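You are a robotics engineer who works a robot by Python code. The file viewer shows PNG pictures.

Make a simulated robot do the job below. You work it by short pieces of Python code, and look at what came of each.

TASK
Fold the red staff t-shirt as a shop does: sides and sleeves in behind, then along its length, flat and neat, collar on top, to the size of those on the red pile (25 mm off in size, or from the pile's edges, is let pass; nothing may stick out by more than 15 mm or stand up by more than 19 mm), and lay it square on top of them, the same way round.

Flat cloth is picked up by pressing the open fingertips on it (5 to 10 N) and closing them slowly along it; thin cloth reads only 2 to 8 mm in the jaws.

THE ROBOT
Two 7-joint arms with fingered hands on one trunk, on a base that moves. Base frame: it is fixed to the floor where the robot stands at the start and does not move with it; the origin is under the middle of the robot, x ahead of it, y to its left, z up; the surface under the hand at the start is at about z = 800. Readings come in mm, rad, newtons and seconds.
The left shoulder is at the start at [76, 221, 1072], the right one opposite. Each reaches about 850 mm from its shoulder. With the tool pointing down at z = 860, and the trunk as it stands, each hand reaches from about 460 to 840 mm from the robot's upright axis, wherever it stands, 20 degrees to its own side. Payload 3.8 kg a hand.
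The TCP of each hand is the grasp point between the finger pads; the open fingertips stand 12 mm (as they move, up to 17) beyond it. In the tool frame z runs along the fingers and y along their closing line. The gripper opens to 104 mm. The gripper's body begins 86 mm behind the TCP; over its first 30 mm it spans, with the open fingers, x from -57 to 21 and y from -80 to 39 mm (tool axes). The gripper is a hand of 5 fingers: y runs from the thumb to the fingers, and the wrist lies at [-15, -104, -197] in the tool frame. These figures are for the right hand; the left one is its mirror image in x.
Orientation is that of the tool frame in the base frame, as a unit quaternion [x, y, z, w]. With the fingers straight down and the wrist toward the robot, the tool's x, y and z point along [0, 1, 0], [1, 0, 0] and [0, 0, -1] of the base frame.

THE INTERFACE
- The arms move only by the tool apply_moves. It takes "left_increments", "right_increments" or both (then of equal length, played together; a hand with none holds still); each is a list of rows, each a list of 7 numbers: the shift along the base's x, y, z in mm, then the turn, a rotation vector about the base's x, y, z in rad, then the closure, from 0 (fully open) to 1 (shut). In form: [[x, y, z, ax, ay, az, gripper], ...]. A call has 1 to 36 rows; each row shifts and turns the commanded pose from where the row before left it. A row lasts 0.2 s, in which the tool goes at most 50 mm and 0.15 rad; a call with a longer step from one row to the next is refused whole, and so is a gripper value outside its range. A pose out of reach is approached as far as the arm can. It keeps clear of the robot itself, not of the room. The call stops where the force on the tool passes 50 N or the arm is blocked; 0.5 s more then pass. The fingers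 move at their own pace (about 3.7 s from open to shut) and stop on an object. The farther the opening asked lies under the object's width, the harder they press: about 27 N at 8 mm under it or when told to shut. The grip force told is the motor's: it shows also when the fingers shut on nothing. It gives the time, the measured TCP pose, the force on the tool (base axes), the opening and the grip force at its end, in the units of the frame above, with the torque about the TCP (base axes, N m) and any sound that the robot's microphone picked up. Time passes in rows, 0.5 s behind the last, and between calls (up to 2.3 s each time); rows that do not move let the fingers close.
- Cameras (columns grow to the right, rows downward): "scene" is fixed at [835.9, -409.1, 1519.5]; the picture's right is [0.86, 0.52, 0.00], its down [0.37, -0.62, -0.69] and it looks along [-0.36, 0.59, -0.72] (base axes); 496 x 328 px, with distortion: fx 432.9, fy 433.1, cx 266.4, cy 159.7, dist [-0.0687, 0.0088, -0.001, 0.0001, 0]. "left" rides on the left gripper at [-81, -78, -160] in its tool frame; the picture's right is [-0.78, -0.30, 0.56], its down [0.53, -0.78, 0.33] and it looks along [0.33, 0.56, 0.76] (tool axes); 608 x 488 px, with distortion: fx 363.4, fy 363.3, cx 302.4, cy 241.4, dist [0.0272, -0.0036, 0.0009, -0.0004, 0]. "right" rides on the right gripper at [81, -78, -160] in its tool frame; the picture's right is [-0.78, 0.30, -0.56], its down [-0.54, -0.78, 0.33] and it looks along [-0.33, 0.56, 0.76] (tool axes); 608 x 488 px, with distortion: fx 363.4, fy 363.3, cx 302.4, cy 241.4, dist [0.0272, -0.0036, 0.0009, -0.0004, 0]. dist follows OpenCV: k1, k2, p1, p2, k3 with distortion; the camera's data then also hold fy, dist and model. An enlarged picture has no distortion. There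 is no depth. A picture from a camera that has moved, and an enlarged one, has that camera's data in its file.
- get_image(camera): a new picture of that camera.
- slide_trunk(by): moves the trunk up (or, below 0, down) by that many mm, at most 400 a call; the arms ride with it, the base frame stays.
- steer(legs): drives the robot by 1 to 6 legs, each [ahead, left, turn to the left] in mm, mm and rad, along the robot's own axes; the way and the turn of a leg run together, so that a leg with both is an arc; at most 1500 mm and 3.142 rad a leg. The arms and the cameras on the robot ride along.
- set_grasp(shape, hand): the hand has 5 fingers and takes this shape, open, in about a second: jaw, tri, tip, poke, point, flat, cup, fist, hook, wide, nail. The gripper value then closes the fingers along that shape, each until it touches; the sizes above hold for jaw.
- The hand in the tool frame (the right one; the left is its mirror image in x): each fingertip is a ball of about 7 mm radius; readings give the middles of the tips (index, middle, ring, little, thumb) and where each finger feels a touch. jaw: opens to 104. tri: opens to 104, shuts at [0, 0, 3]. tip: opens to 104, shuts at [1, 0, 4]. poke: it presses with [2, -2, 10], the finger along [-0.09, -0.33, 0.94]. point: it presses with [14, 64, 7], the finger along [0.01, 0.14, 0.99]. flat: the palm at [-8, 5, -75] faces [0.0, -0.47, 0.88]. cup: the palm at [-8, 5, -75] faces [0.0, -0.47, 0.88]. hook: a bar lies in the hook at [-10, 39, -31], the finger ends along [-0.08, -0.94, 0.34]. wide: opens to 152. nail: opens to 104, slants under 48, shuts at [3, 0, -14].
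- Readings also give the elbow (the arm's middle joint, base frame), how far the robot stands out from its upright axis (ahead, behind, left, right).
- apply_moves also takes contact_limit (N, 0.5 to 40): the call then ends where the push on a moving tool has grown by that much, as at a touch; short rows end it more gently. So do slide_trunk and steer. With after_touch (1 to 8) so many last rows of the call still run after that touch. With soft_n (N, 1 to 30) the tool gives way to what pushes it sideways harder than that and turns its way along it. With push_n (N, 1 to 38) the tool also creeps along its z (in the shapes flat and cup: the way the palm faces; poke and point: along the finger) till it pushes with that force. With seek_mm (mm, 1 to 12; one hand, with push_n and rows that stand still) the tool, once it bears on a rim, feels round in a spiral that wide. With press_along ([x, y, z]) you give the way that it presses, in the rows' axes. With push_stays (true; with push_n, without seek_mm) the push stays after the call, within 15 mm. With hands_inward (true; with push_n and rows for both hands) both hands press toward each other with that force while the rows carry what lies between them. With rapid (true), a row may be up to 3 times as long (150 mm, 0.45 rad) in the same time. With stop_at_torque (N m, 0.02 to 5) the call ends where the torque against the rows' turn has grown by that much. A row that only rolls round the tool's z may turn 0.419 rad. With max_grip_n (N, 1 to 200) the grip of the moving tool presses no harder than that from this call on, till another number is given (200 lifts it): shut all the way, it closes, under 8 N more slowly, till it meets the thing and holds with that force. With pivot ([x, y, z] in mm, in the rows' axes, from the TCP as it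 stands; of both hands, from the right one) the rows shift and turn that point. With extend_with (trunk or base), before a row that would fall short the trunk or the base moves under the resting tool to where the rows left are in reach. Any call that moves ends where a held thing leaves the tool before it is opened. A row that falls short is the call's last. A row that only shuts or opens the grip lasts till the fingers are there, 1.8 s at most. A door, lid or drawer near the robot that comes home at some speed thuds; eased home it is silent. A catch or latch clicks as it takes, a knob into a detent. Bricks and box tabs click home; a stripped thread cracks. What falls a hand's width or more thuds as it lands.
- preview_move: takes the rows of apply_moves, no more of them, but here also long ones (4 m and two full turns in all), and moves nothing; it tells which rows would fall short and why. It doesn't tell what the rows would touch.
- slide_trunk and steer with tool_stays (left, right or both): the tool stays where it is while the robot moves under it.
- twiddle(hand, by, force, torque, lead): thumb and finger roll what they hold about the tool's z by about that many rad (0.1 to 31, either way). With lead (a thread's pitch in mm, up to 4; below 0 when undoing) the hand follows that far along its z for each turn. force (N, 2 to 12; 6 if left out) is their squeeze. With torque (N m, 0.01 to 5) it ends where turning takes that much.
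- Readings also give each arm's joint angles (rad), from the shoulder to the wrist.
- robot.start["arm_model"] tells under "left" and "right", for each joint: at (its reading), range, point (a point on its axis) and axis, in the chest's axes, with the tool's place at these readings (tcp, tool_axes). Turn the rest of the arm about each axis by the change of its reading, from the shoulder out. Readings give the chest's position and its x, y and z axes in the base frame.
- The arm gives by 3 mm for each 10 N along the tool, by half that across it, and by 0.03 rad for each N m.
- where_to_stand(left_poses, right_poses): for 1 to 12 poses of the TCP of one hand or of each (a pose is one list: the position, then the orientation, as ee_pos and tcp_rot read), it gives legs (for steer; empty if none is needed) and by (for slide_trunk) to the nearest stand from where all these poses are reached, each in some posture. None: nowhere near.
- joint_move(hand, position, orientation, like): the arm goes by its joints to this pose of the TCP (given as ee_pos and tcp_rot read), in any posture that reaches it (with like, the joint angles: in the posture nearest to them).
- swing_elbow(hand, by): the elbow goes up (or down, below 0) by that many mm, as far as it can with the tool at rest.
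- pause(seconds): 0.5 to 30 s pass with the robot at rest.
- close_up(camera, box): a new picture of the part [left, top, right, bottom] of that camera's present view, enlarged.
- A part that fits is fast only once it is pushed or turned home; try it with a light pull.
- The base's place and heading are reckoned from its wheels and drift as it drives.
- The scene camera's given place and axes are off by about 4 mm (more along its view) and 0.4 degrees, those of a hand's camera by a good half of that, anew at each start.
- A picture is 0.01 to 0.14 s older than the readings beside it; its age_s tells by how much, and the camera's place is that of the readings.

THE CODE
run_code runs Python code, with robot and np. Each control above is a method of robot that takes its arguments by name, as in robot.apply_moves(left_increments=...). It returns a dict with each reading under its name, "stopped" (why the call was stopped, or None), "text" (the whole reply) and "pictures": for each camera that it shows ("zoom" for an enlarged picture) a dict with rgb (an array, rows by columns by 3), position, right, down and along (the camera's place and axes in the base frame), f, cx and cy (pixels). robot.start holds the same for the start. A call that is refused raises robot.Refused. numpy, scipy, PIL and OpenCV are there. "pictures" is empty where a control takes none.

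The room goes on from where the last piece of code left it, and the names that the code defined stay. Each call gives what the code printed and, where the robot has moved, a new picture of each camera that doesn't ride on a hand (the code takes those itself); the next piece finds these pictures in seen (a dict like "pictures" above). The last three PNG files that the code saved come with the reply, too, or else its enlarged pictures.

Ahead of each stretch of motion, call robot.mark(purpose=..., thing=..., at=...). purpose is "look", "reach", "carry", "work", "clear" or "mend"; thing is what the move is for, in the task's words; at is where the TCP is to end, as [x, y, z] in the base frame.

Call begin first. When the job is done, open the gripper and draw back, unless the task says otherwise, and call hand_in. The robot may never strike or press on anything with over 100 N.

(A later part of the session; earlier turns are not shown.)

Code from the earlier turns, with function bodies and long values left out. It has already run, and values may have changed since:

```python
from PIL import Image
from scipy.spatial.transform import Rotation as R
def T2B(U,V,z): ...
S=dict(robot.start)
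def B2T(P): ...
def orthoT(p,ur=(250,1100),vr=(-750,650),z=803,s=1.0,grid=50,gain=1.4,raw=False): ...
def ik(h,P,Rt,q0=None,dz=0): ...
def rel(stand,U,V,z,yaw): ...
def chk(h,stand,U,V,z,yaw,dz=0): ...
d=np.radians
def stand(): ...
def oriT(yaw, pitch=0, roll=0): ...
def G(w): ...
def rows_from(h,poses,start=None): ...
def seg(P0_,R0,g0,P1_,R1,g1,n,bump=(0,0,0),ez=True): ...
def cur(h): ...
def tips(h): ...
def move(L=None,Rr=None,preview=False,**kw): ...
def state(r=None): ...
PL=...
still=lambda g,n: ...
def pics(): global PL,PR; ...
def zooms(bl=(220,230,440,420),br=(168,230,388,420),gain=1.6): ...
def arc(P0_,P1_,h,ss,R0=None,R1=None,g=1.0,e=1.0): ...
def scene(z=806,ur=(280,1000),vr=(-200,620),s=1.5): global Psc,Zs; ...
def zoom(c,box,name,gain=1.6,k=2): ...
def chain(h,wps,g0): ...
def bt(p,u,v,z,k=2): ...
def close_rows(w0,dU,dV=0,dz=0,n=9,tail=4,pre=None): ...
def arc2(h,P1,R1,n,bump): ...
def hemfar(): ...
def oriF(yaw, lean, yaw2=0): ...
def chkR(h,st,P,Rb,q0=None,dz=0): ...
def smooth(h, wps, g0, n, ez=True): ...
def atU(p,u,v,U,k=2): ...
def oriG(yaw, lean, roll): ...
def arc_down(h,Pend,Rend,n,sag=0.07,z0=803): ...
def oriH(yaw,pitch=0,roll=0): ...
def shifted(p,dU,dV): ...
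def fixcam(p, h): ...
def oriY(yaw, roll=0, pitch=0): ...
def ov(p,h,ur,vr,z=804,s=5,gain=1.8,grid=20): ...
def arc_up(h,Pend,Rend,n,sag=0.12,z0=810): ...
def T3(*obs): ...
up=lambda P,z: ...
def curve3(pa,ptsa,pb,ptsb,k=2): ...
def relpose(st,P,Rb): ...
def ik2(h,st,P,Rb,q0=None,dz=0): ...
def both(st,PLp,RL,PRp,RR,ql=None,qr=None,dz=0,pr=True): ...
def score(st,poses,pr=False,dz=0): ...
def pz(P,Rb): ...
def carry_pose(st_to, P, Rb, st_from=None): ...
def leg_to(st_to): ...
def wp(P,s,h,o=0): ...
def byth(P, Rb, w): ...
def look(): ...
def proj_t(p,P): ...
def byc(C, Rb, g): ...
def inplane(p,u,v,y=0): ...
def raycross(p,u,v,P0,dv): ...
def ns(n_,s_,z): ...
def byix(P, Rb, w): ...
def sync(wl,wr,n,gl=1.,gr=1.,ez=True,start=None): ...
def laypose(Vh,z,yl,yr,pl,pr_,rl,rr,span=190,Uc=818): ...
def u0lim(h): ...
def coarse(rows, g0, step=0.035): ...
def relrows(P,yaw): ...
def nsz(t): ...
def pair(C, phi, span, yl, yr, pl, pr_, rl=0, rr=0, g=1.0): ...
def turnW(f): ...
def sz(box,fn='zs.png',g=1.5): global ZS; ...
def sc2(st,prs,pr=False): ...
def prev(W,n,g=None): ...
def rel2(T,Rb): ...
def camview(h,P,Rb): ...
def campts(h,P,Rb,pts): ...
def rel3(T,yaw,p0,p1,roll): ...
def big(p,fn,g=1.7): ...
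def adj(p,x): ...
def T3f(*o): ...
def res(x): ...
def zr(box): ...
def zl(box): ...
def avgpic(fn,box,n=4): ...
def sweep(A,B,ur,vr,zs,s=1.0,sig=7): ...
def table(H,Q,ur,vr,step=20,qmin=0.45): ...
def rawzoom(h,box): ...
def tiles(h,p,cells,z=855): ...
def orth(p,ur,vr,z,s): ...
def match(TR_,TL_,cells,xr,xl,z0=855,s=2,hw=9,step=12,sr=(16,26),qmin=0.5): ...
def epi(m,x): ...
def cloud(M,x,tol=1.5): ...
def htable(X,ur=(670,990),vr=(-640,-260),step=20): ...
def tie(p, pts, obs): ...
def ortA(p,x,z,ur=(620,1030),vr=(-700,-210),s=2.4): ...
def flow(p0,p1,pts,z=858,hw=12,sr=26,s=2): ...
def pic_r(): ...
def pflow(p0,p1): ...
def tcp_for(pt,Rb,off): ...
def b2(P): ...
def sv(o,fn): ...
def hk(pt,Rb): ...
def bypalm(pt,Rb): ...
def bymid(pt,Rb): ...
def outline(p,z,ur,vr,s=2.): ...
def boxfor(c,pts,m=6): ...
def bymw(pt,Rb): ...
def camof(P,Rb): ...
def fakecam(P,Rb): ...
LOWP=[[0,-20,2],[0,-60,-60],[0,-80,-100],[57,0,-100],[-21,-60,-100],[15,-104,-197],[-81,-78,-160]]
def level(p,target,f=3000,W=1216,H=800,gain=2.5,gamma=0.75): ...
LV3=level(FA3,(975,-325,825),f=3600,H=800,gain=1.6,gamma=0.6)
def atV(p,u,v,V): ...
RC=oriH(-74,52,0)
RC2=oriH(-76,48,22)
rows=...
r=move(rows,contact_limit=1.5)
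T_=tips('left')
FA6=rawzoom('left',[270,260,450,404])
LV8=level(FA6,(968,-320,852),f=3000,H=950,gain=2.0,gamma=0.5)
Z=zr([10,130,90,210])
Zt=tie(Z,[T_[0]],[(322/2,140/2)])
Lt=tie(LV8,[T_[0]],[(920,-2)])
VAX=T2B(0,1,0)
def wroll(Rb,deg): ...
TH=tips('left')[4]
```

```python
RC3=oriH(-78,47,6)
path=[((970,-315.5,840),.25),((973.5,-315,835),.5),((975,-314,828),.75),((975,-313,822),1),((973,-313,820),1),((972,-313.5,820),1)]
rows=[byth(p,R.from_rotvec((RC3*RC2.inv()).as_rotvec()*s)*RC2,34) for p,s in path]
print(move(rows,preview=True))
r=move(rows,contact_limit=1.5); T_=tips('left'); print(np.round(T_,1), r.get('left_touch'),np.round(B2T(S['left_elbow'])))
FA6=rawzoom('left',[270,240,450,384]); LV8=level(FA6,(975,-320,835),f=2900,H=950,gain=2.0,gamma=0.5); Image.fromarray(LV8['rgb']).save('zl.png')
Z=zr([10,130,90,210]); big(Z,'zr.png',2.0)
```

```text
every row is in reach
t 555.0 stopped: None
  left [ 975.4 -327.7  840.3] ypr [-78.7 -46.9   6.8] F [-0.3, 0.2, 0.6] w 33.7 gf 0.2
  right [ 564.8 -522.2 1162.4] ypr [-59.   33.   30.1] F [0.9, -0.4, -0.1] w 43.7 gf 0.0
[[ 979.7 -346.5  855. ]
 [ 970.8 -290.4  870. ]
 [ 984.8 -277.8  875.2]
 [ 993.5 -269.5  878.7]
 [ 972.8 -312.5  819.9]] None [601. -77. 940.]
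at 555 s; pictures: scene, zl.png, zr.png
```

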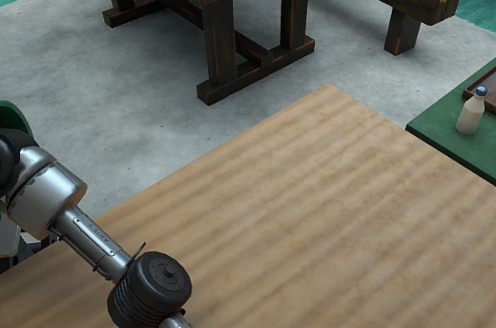

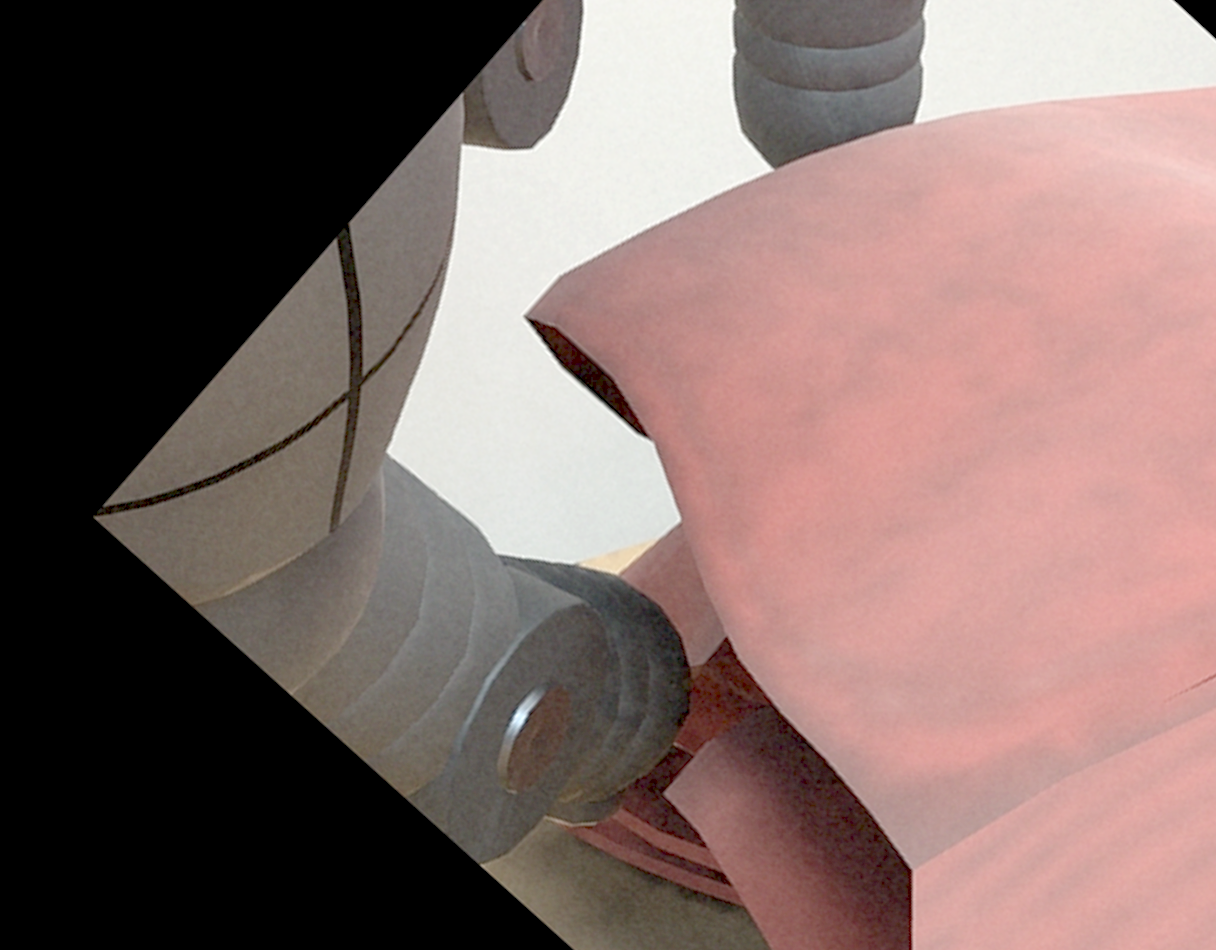

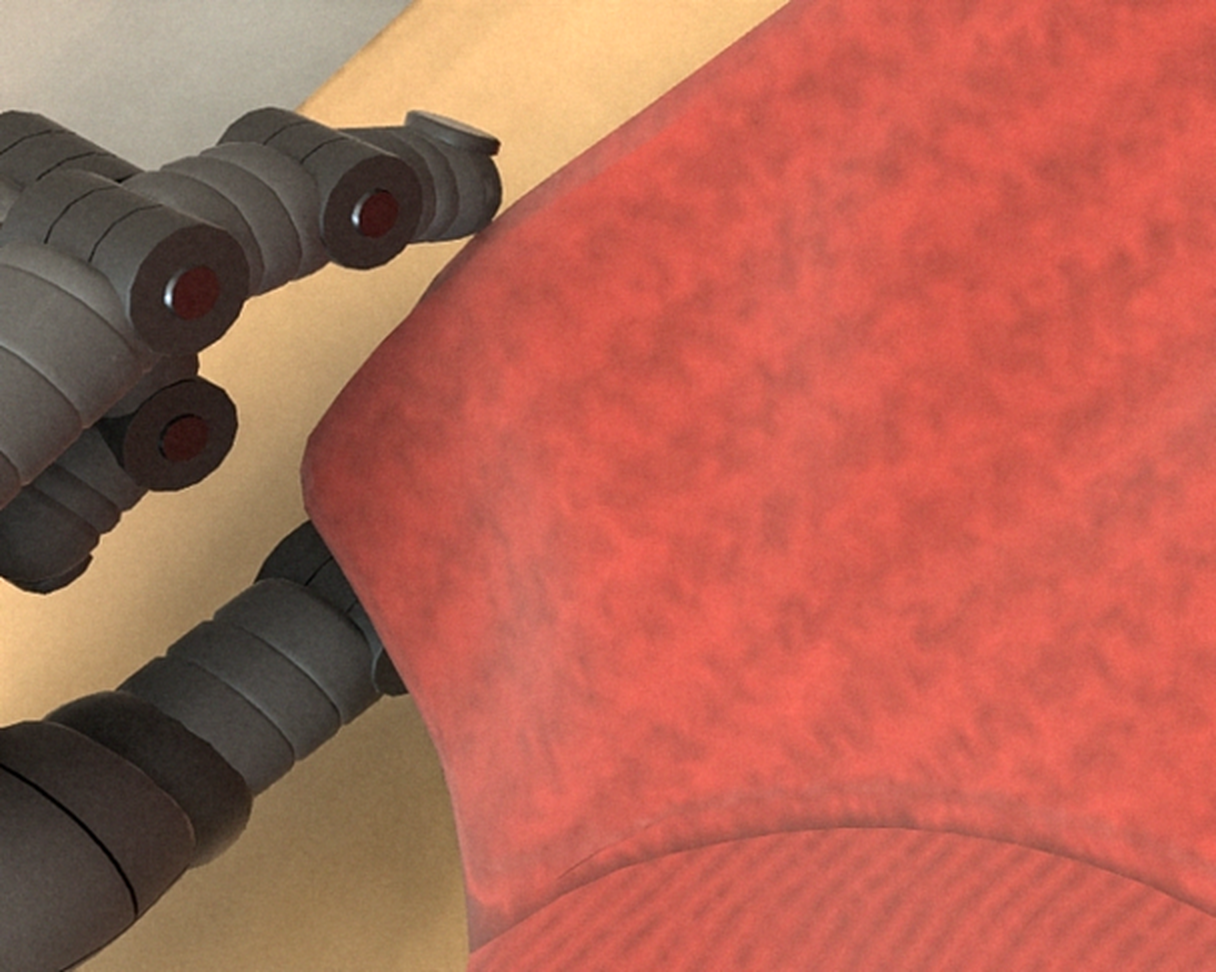

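```python
Zt=tie(Z,[T_[0]],[(448/2,186/2)]); Lt=tie(LV8,[T_[4]],[(584,672)])
print('index proj',np.round(np.ravel(proj_t(Lt,T_[0]))))
print('corner',T3((Lt,524,318),(Zt,303/2,475/2)),'thumb',T_[4])
print('pile corner',T3((Lt,663,793),(LV3,513,632)))
for p in [(968,-316,850),(968,-320,850),(966,-322,850),(970,-322,850)]: print(p,np.round(2*np.ravel(proj_t(Zt,p))),np.round(np.ravel(proj_t(Lt,p))))
```

```text
shift [-5.5  3.1 -3.2]
shift [ 0.7  2.3 -3.4]
index proj [850.  72.]
corner (array([ 972.4, -306.1,  845. ]), array([0.8, 0.8])) thumb [ 972.8151764  -312.52659273  819.92032955]
pile corner (array([ 962.7, -306.1,  816.8]), array([2.3, 2.3]))
(968, -316, 850) [358. 438.] [678. 216.]
(968, -320, 850) [382. 416.] [721. 208.]
(966, -322, 850) [404. 416.] [766. 208.]
(970, -322, 850) [384. 394.] [719. 200.]
at 555 s; pictures: none, as the robot has not moved
```

```python
RC4=oriH(-81,45,6)
path=[((971.5,-312,826),.4),((969.5,-312,831),.8),((967,-312,834),1),((965.5,-312,837),1)]
rows=[byth(p,R.from_rotvec((RC4*RC3.inv()).as_rotvec()*s)*RC3,34) for p,s in path]
print(move(rows,preview=True))
r=move(rows,contact_limit=1.5); T_=tips('left'); print(np.round(T_,1), r.get('left_touch'),np.round(B2T(S['left_elbow'])))
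FA6=rawzoom('left',[270,240,450,384]); LV8=level(FA6,(970,-320,845),f=2900,H=950,gain=2.0,gamma=0.5); Image.fromarray(LV8['rgb']).save('zl.png')
Z=zr([10,130,90,210]); big(Z,'zr.png',2.0)
```

```text
every row is in reach
t 556.2 stopped: None
  left [ 966.8 -327.8  855.6] ypr [-80.5 -44.8   5.5] F [-0.3, 0.4, 0.3] w 33.7 gf 0.1
  right [ 564.9 -522.4 1162.2] ypr [-59.   33.   30.1] F [1.0, -0.4, 0.0] w 43.7 gf 0.2
[[ 970.4 -347.3  869.6]
 [ 964.6 -291.3  886.6]
 [ 979.2 -279.6  891.9]
 [ 988.3 -271.8  895.4]
 [ 964.4 -311.8  835.8]] None [603. -71. 947.]
at 556 s; pictures: scene, zl.png, zr.png
```

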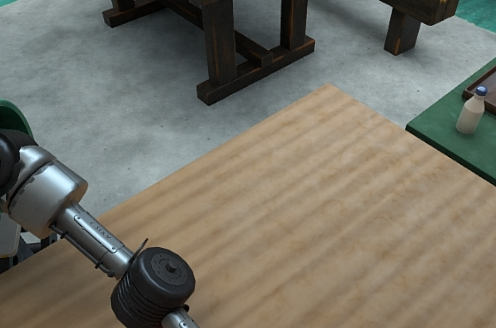

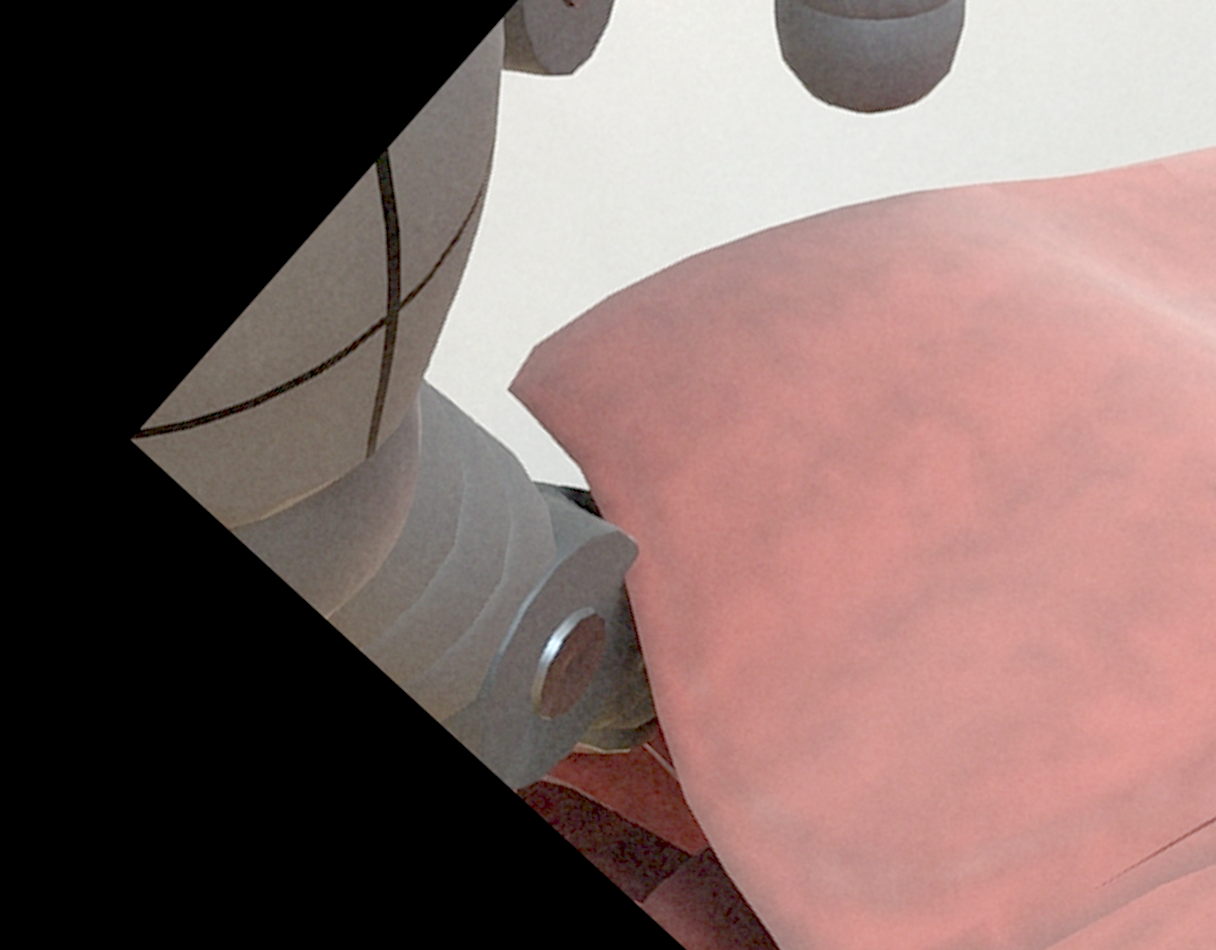

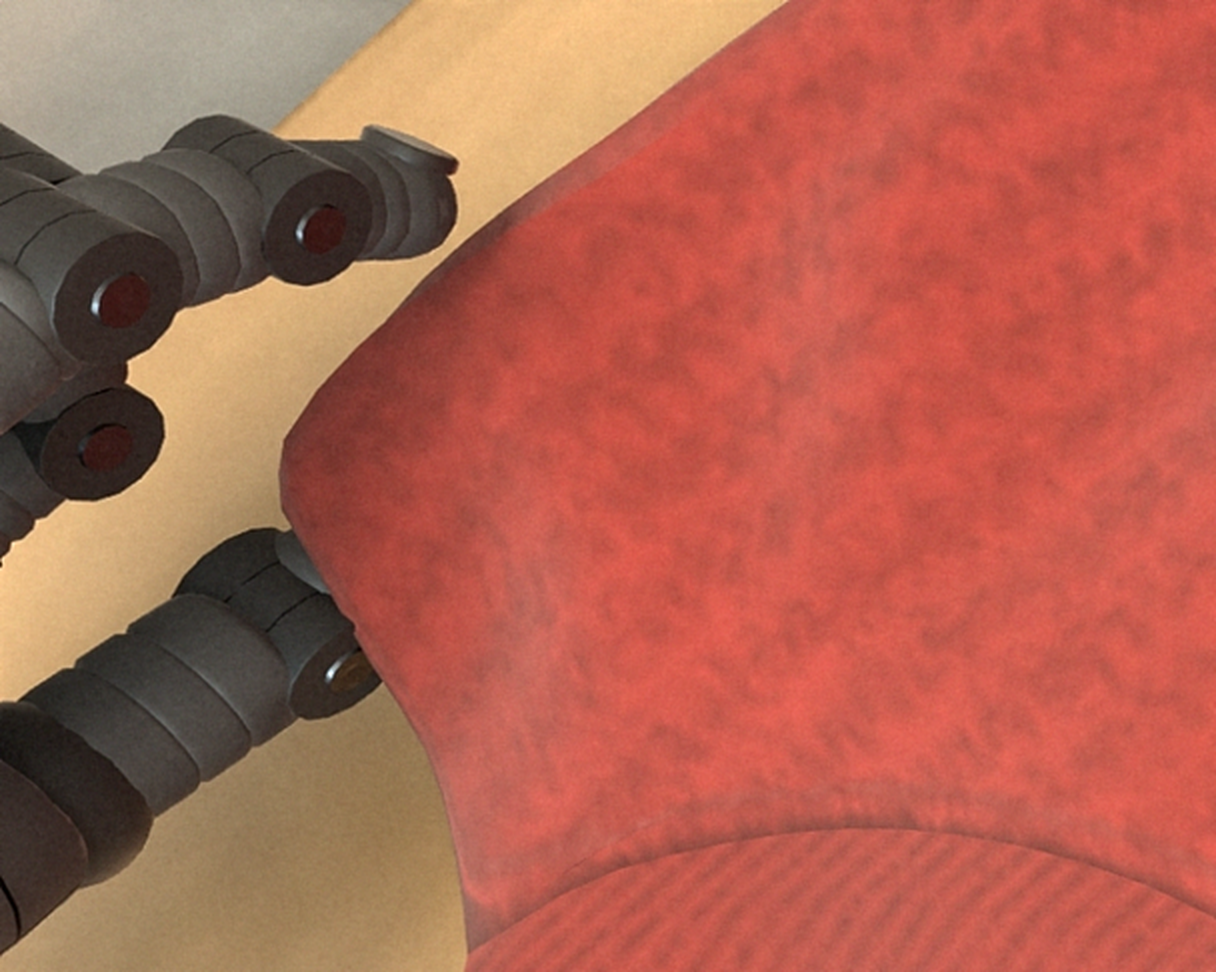

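```python
TH=tips('left')[4]; _,Rc=cur('left')
rows=[byth(TH+[0,0,dz],Rc,w) for w,dz in [(28,.5),(22,1),(16,2),(10,3)]]
Pp=byth(TH+[0,0,3],Rc,9)[0]; rows+=[(Pp,Rc,1.),(Pp,Rc,1.),(Pp,Rc,1.)]
r=move(rows,max_grip_n=10); print(np.round(tips('left'),1), r.get('left_touch'))
P0,_=cur('left')
rows=smooth('left',[(P0+[-14,-6,36],oriH(-82,42,8),1.)],1.,6)
r=move(rows)
FA6=rawzoom('left',[250,220,500,420]); LV8=level(FA6,(965,-330,855),f=2000,H=950,gain=2.0,gamma=0.5); Image.fromarray(LV8['rgb']).save('zl.png')
Z=zr([0,110,130,240]); big(Z,'zr.png',2.0); pics(); big(PL,'l.png',2.2)
```

```text
t 558.3 stopped: None
  left [ 966.  -319.   849.2] ypr [-80.4 -45.1   5.4] F [-0.3, 0.2, 0.6] w 10.8 gf 10.0
  right [ 565.  -522.5 1162.2] ypr [-59.   33.   30.1] F [0.9, -0.5, -0.2] w 43.7 gf 0.2
[[ 967.2 -326.9  852.2]
 [ 961.9 -277.3  885.3]
 [ 976.3 -265.   890.3]
 [ 985.7 -259.8  894.1]
 [ 965.1 -313.9  842.4]] None
t 560.0 stopped: None
  left [ 951.9 -324.3  884.7] ypr [-82.3 -42.    8.3] F [-0.2, 0.3, 0.3] w 8.8 gf 9.7
  right [ 564.9 -522.4 1162.2] ypr [-59.   33.   30.1] F [1.0, -0.5, 0.0] w 43.7 gf 0.0
at 560 s; pictures: scene, zr.png, h.png, l.png
```

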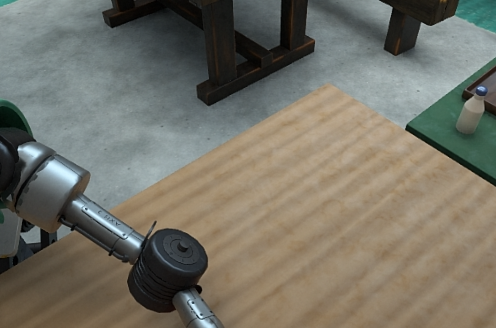

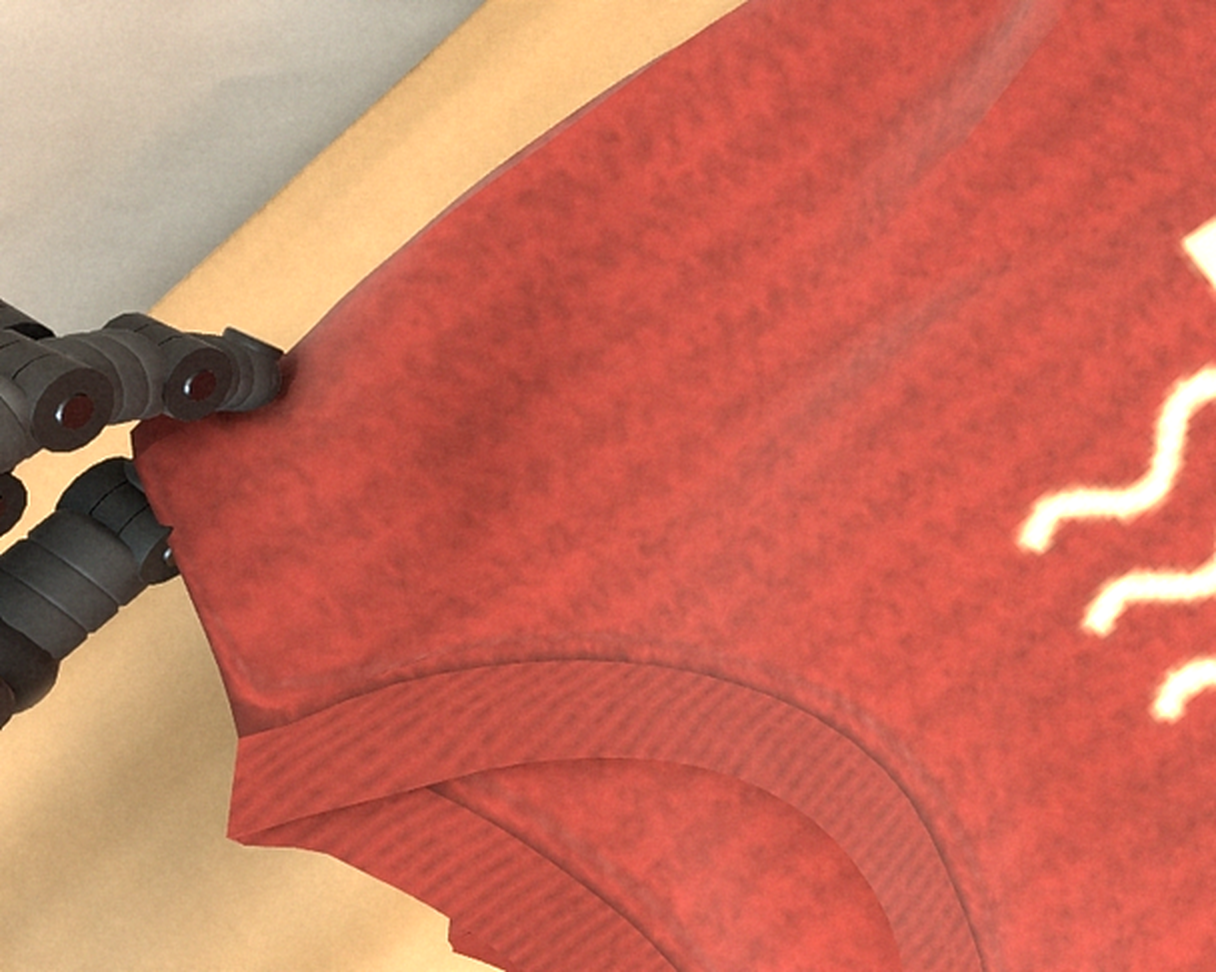

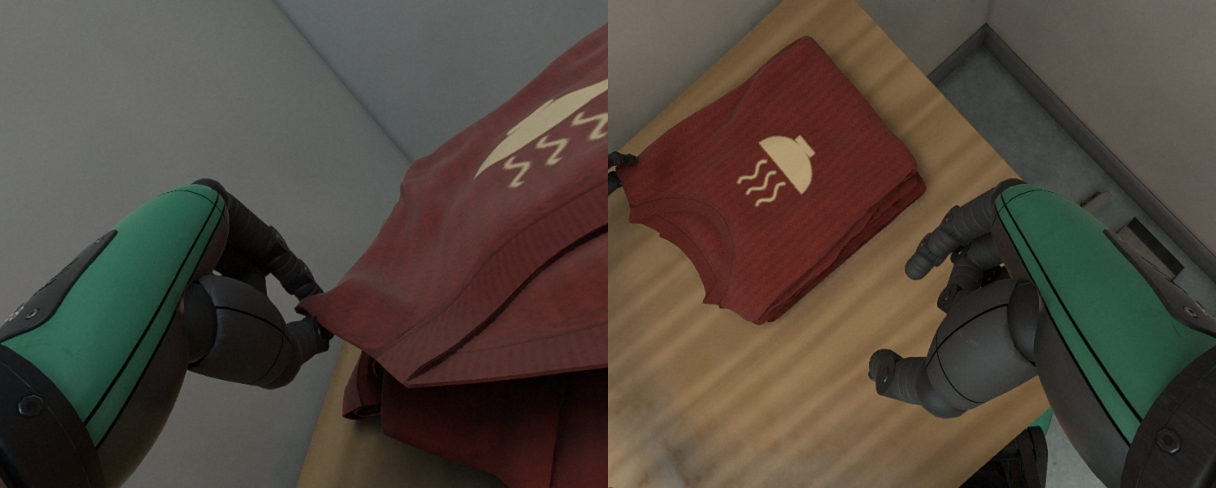

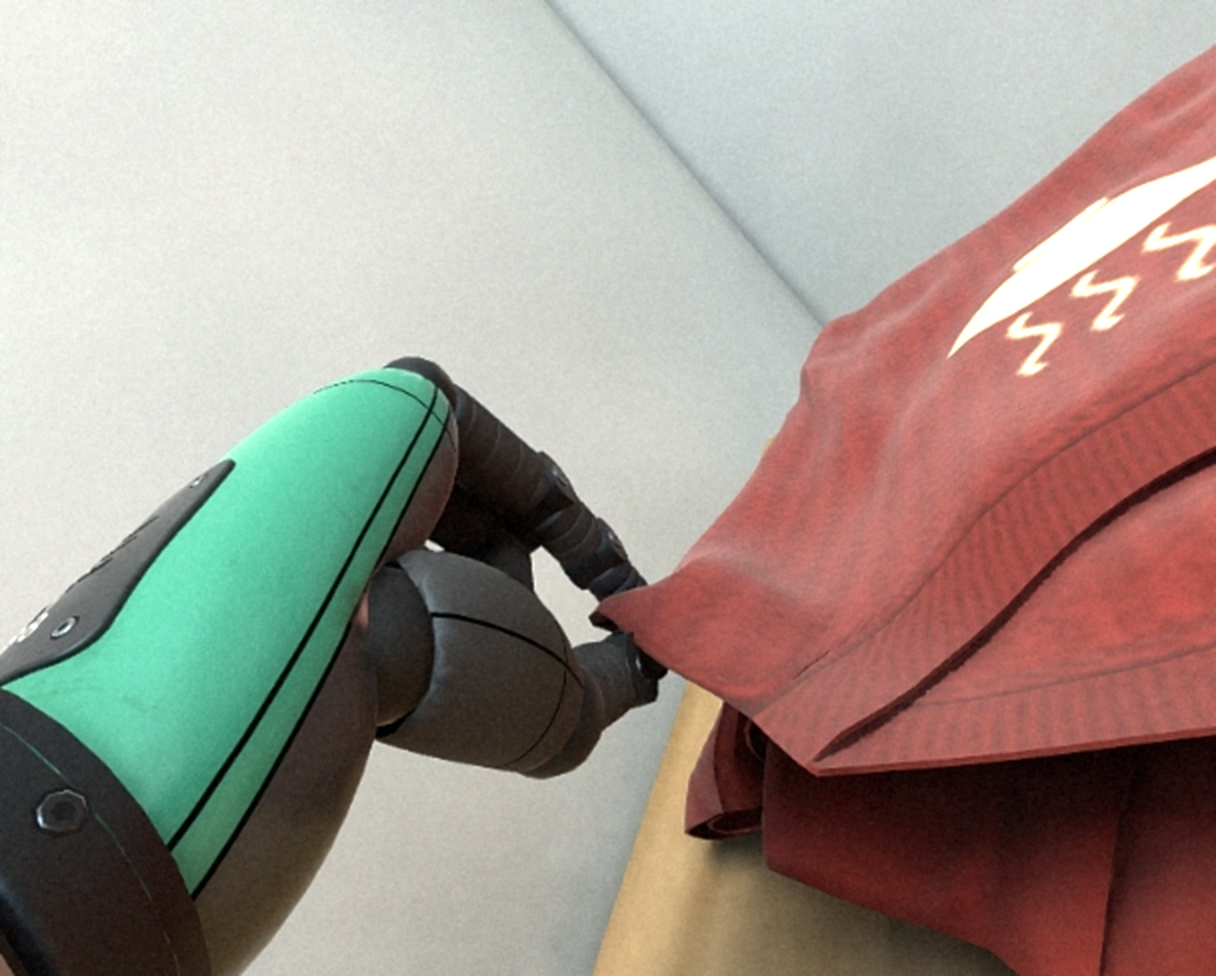

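```python
nH=np.array([0.894,0.447,0]); FH=np.array([834,-387,855.])
def arcP(deg,r): return FH+r*(np.cos(d(deg))*nH+np.array([0,0,np.sin(d(deg))]))
P0,_=cur('left'); print((P0-FH)@nH,P0[2]-855)
wps=[(arcP(35,138),oriH(-87,32,13),1.),(arcP(60,138),oriH(-93,22,18),1.),(arcP(88,137),oriH(-97,12,22),1.)]
end=[(arcP(120,132),oriH(-99,0,26),1.),(arcP(150,126),oriH(-100,-10,29),1.),(arcP(166,124),oriH(-100,-15,30),1.)]
print(np.round([w[0] for w in wps+end]))
print(move(wps+end,preview=True))
robot.mark(purpose='mend',thing='far shoulder of the red staff t-shirt (turn it back to free the hem flap)',at=b2(end[-1][0]))
rows=smooth('left',wps,1.,14)
if move(rows,preview=True).startswith('every'):
    r=move(rows); print(S['left_joint angles'],np.round(B2T(S['left_elbow'])))
    Z=pic_r(); big(Z,'z.png'); pics(); big(PL,'l.png',2.2)
```

```text
133.46928038056433 29.700000000000045
[[ 935. -336.  934.]
 [ 896. -356.  975.]
 [ 838. -385.  992.]
 [ 775. -417.  969.]
 [ 736. -436.  918.]
 [ 726. -441.  885.]]
every row is in reach
t 563.5 stopped: None
  left [ 838.1 -385.   991.7] ypr [-97. -12.  22.] F [-0.1, 0.2, 0.3] w 8.6 gf 10.0
  right [ 564.9 -522.6 1162.2] ypr [-59.   33.   30.1] F [0.8, -0.5, 0.1] w 43.7 gf 0.0
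[1.241, 1.175, -0.632, 1.669, 1.696, -1.115, -0.827] [ 600.   -6. 1025.]
at 564 s; pictures: scene, z.png, h.png, l.png
```

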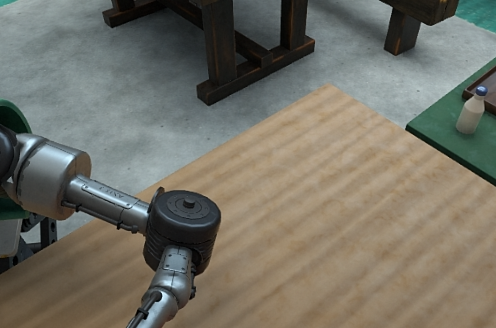

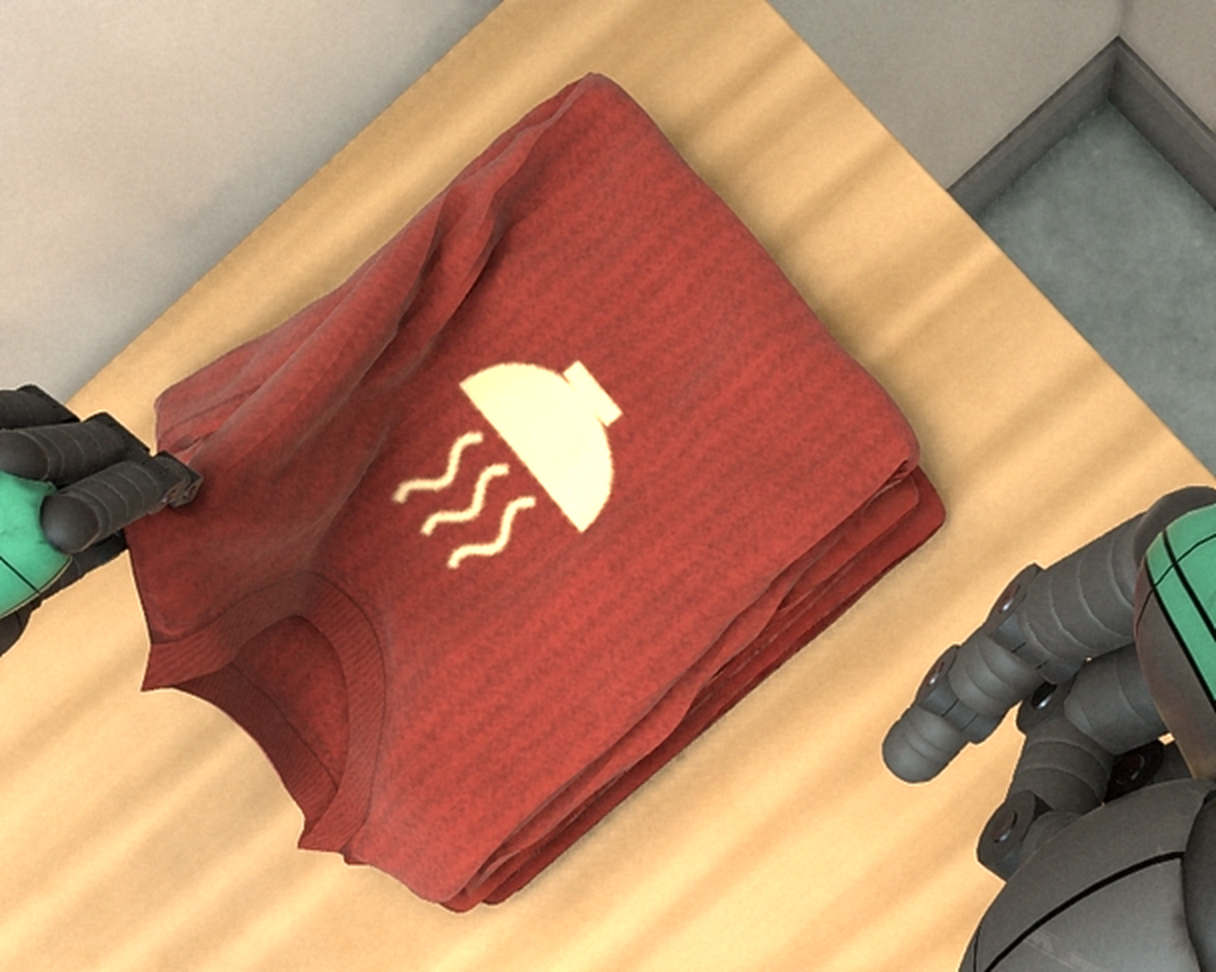

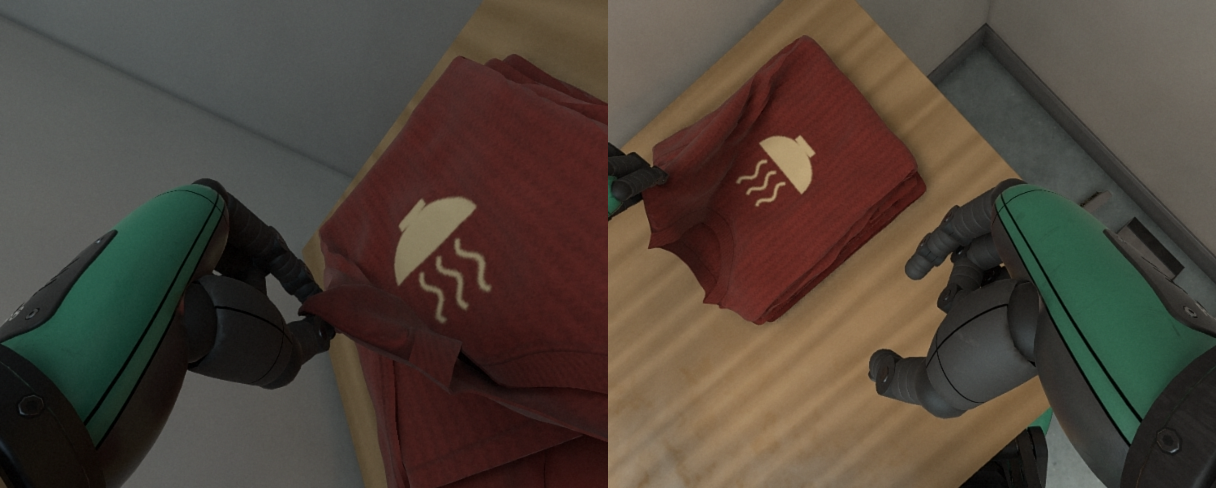

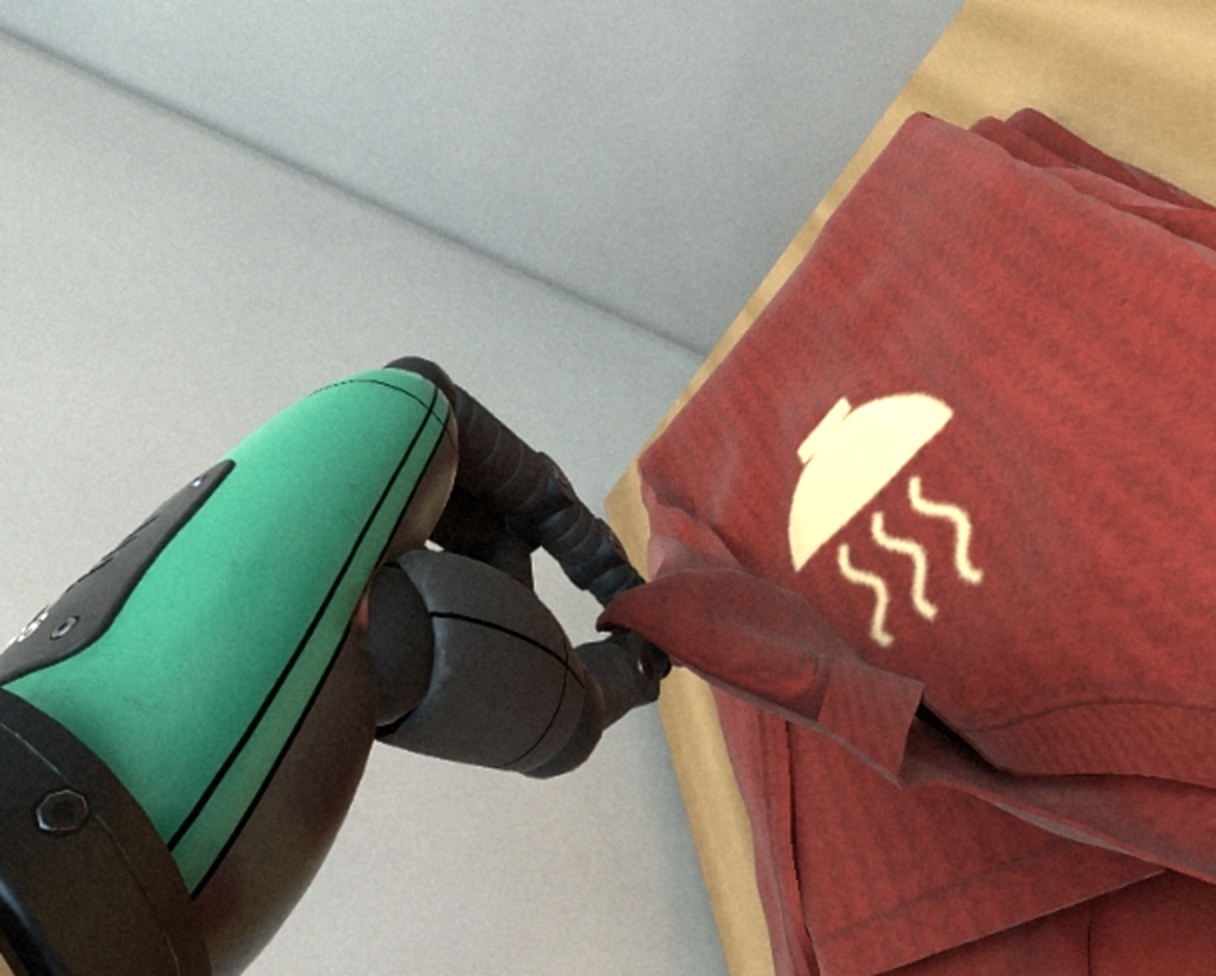

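```python
FA7=rawzoom('left',[340,330,540,488]); big(FA7,'zl.png',2.0)
sv(orthoT(FA7,ur=(780,1030),vr=(-520,-280),z=838,s=4,grid=20,gain=2.0),'o1.png')
FB7=zr([30,80,170,200]); big(FB7,'zr.png',2.0)
print(np.round(B2T(FA7['position'])))
```

```text
[ 717. -269. 1091.]
at 564 s; pictures: zl.png, o1.png, zr.png
```

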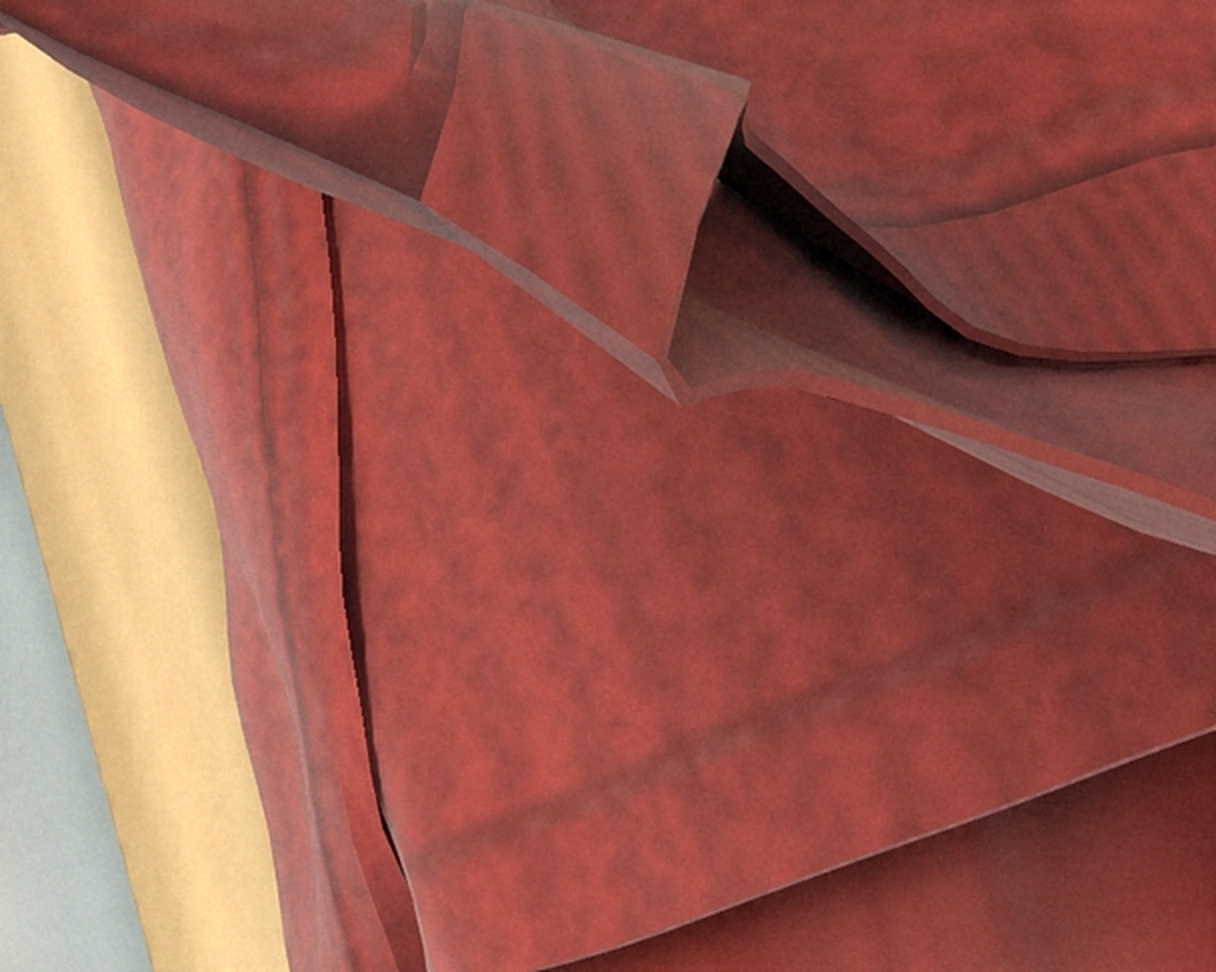

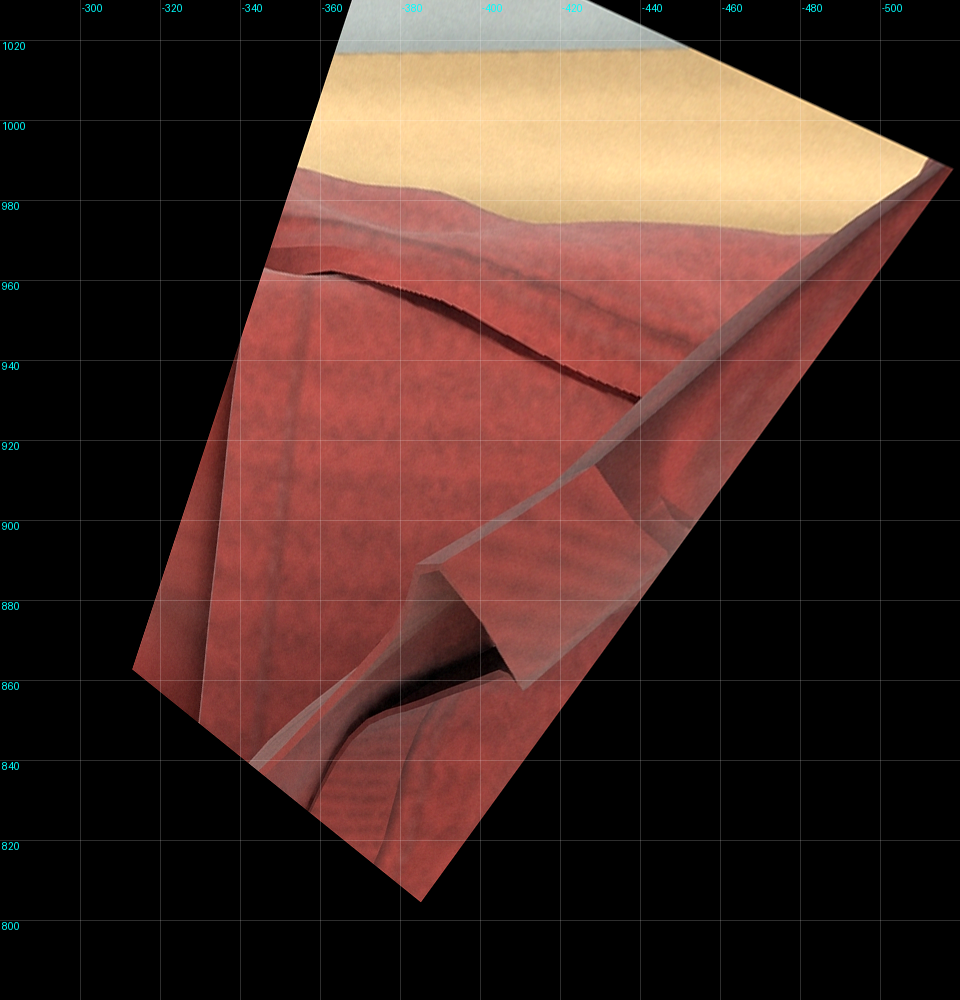

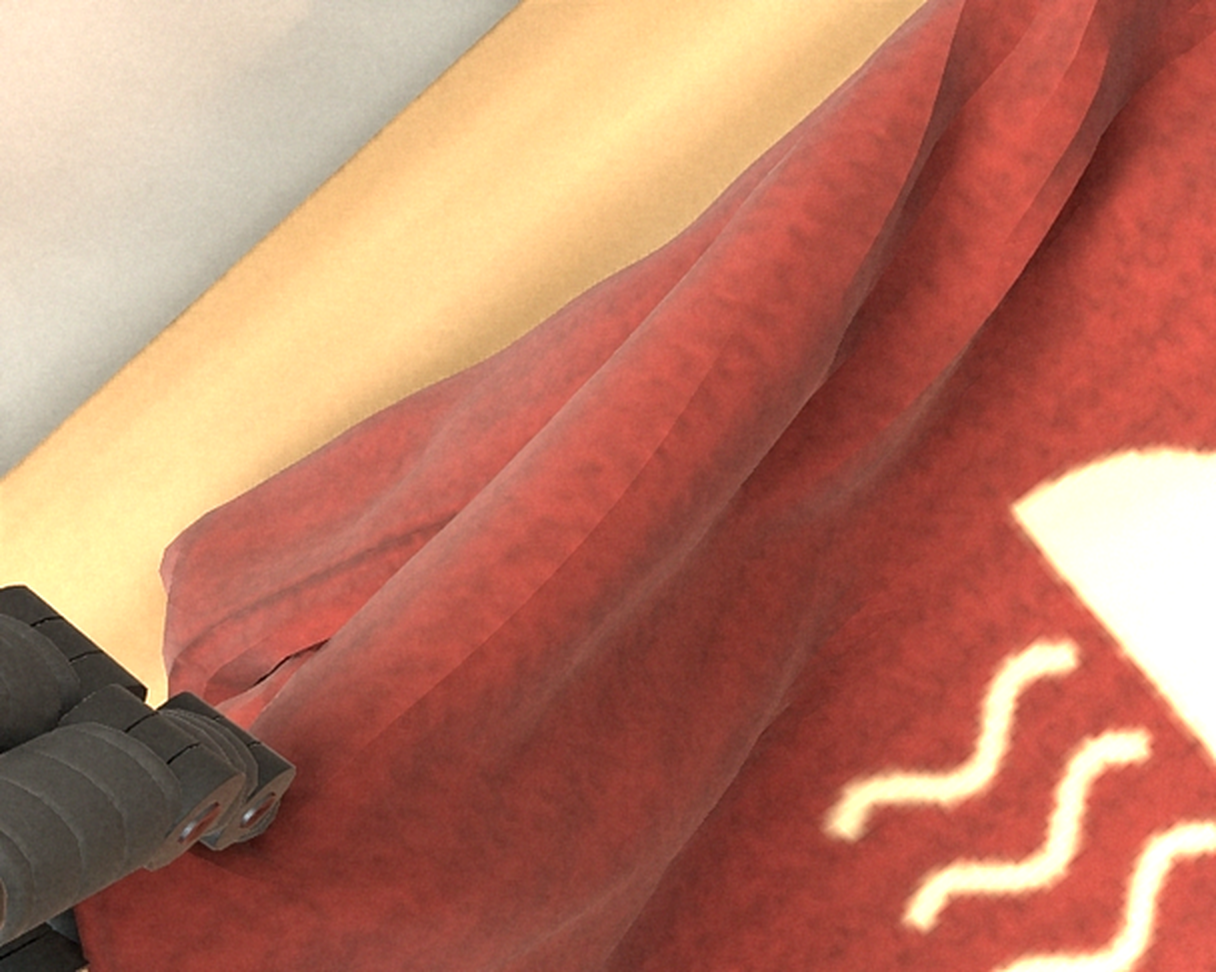

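```python
end=[(arcP(118,135),oriH(-99,0,26),1.),(arcP(146,133),oriH(-100,-10,29),1.),(arcP(162,134),oriH(-100,-15,30),1.)]
rows=smooth('left',end,1.,13); print(np.round(end[-1][0]))
if move(rows,preview=True).startswith('every'):
    r=move(rows); print(S['left_joint angles'],np.round(B2T(S['left_elbow']))); print(np.round(tips('left'),1))
    Z=pic_r(); big(Z,'z.png'); pics(); big(PL,'l.png',2.2)
```

```text
[ 720. -444.  896.]
t 566.9 stopped: None
  left [ 719.8 -444.   896.6] ypr [-99.7  15.3  30. ] F [0.4, -0.6, 0.9] w 8.6 gf 9.4
  right [ 565.  -522.7 1162.2] ypr [-59.   33.   30.1] F [1.3, -0.3, 0.0] w 43.7 gf 0.0
[1.325, 0.981, -0.962, 2.063, 1.084, -1.377, -0.41] [ 621.  -61. 1004.]
[[ 718.  -450.4  890.6]
 [ 695.7 -452.1  949.7]
 [ 706.5 -456.7  964.4]
 [ 713.4 -458.6  975.8]
 [ 721.8 -435.5  897.5]]
at 567 s; pictures: scene, z.png, h.png, l.png
```

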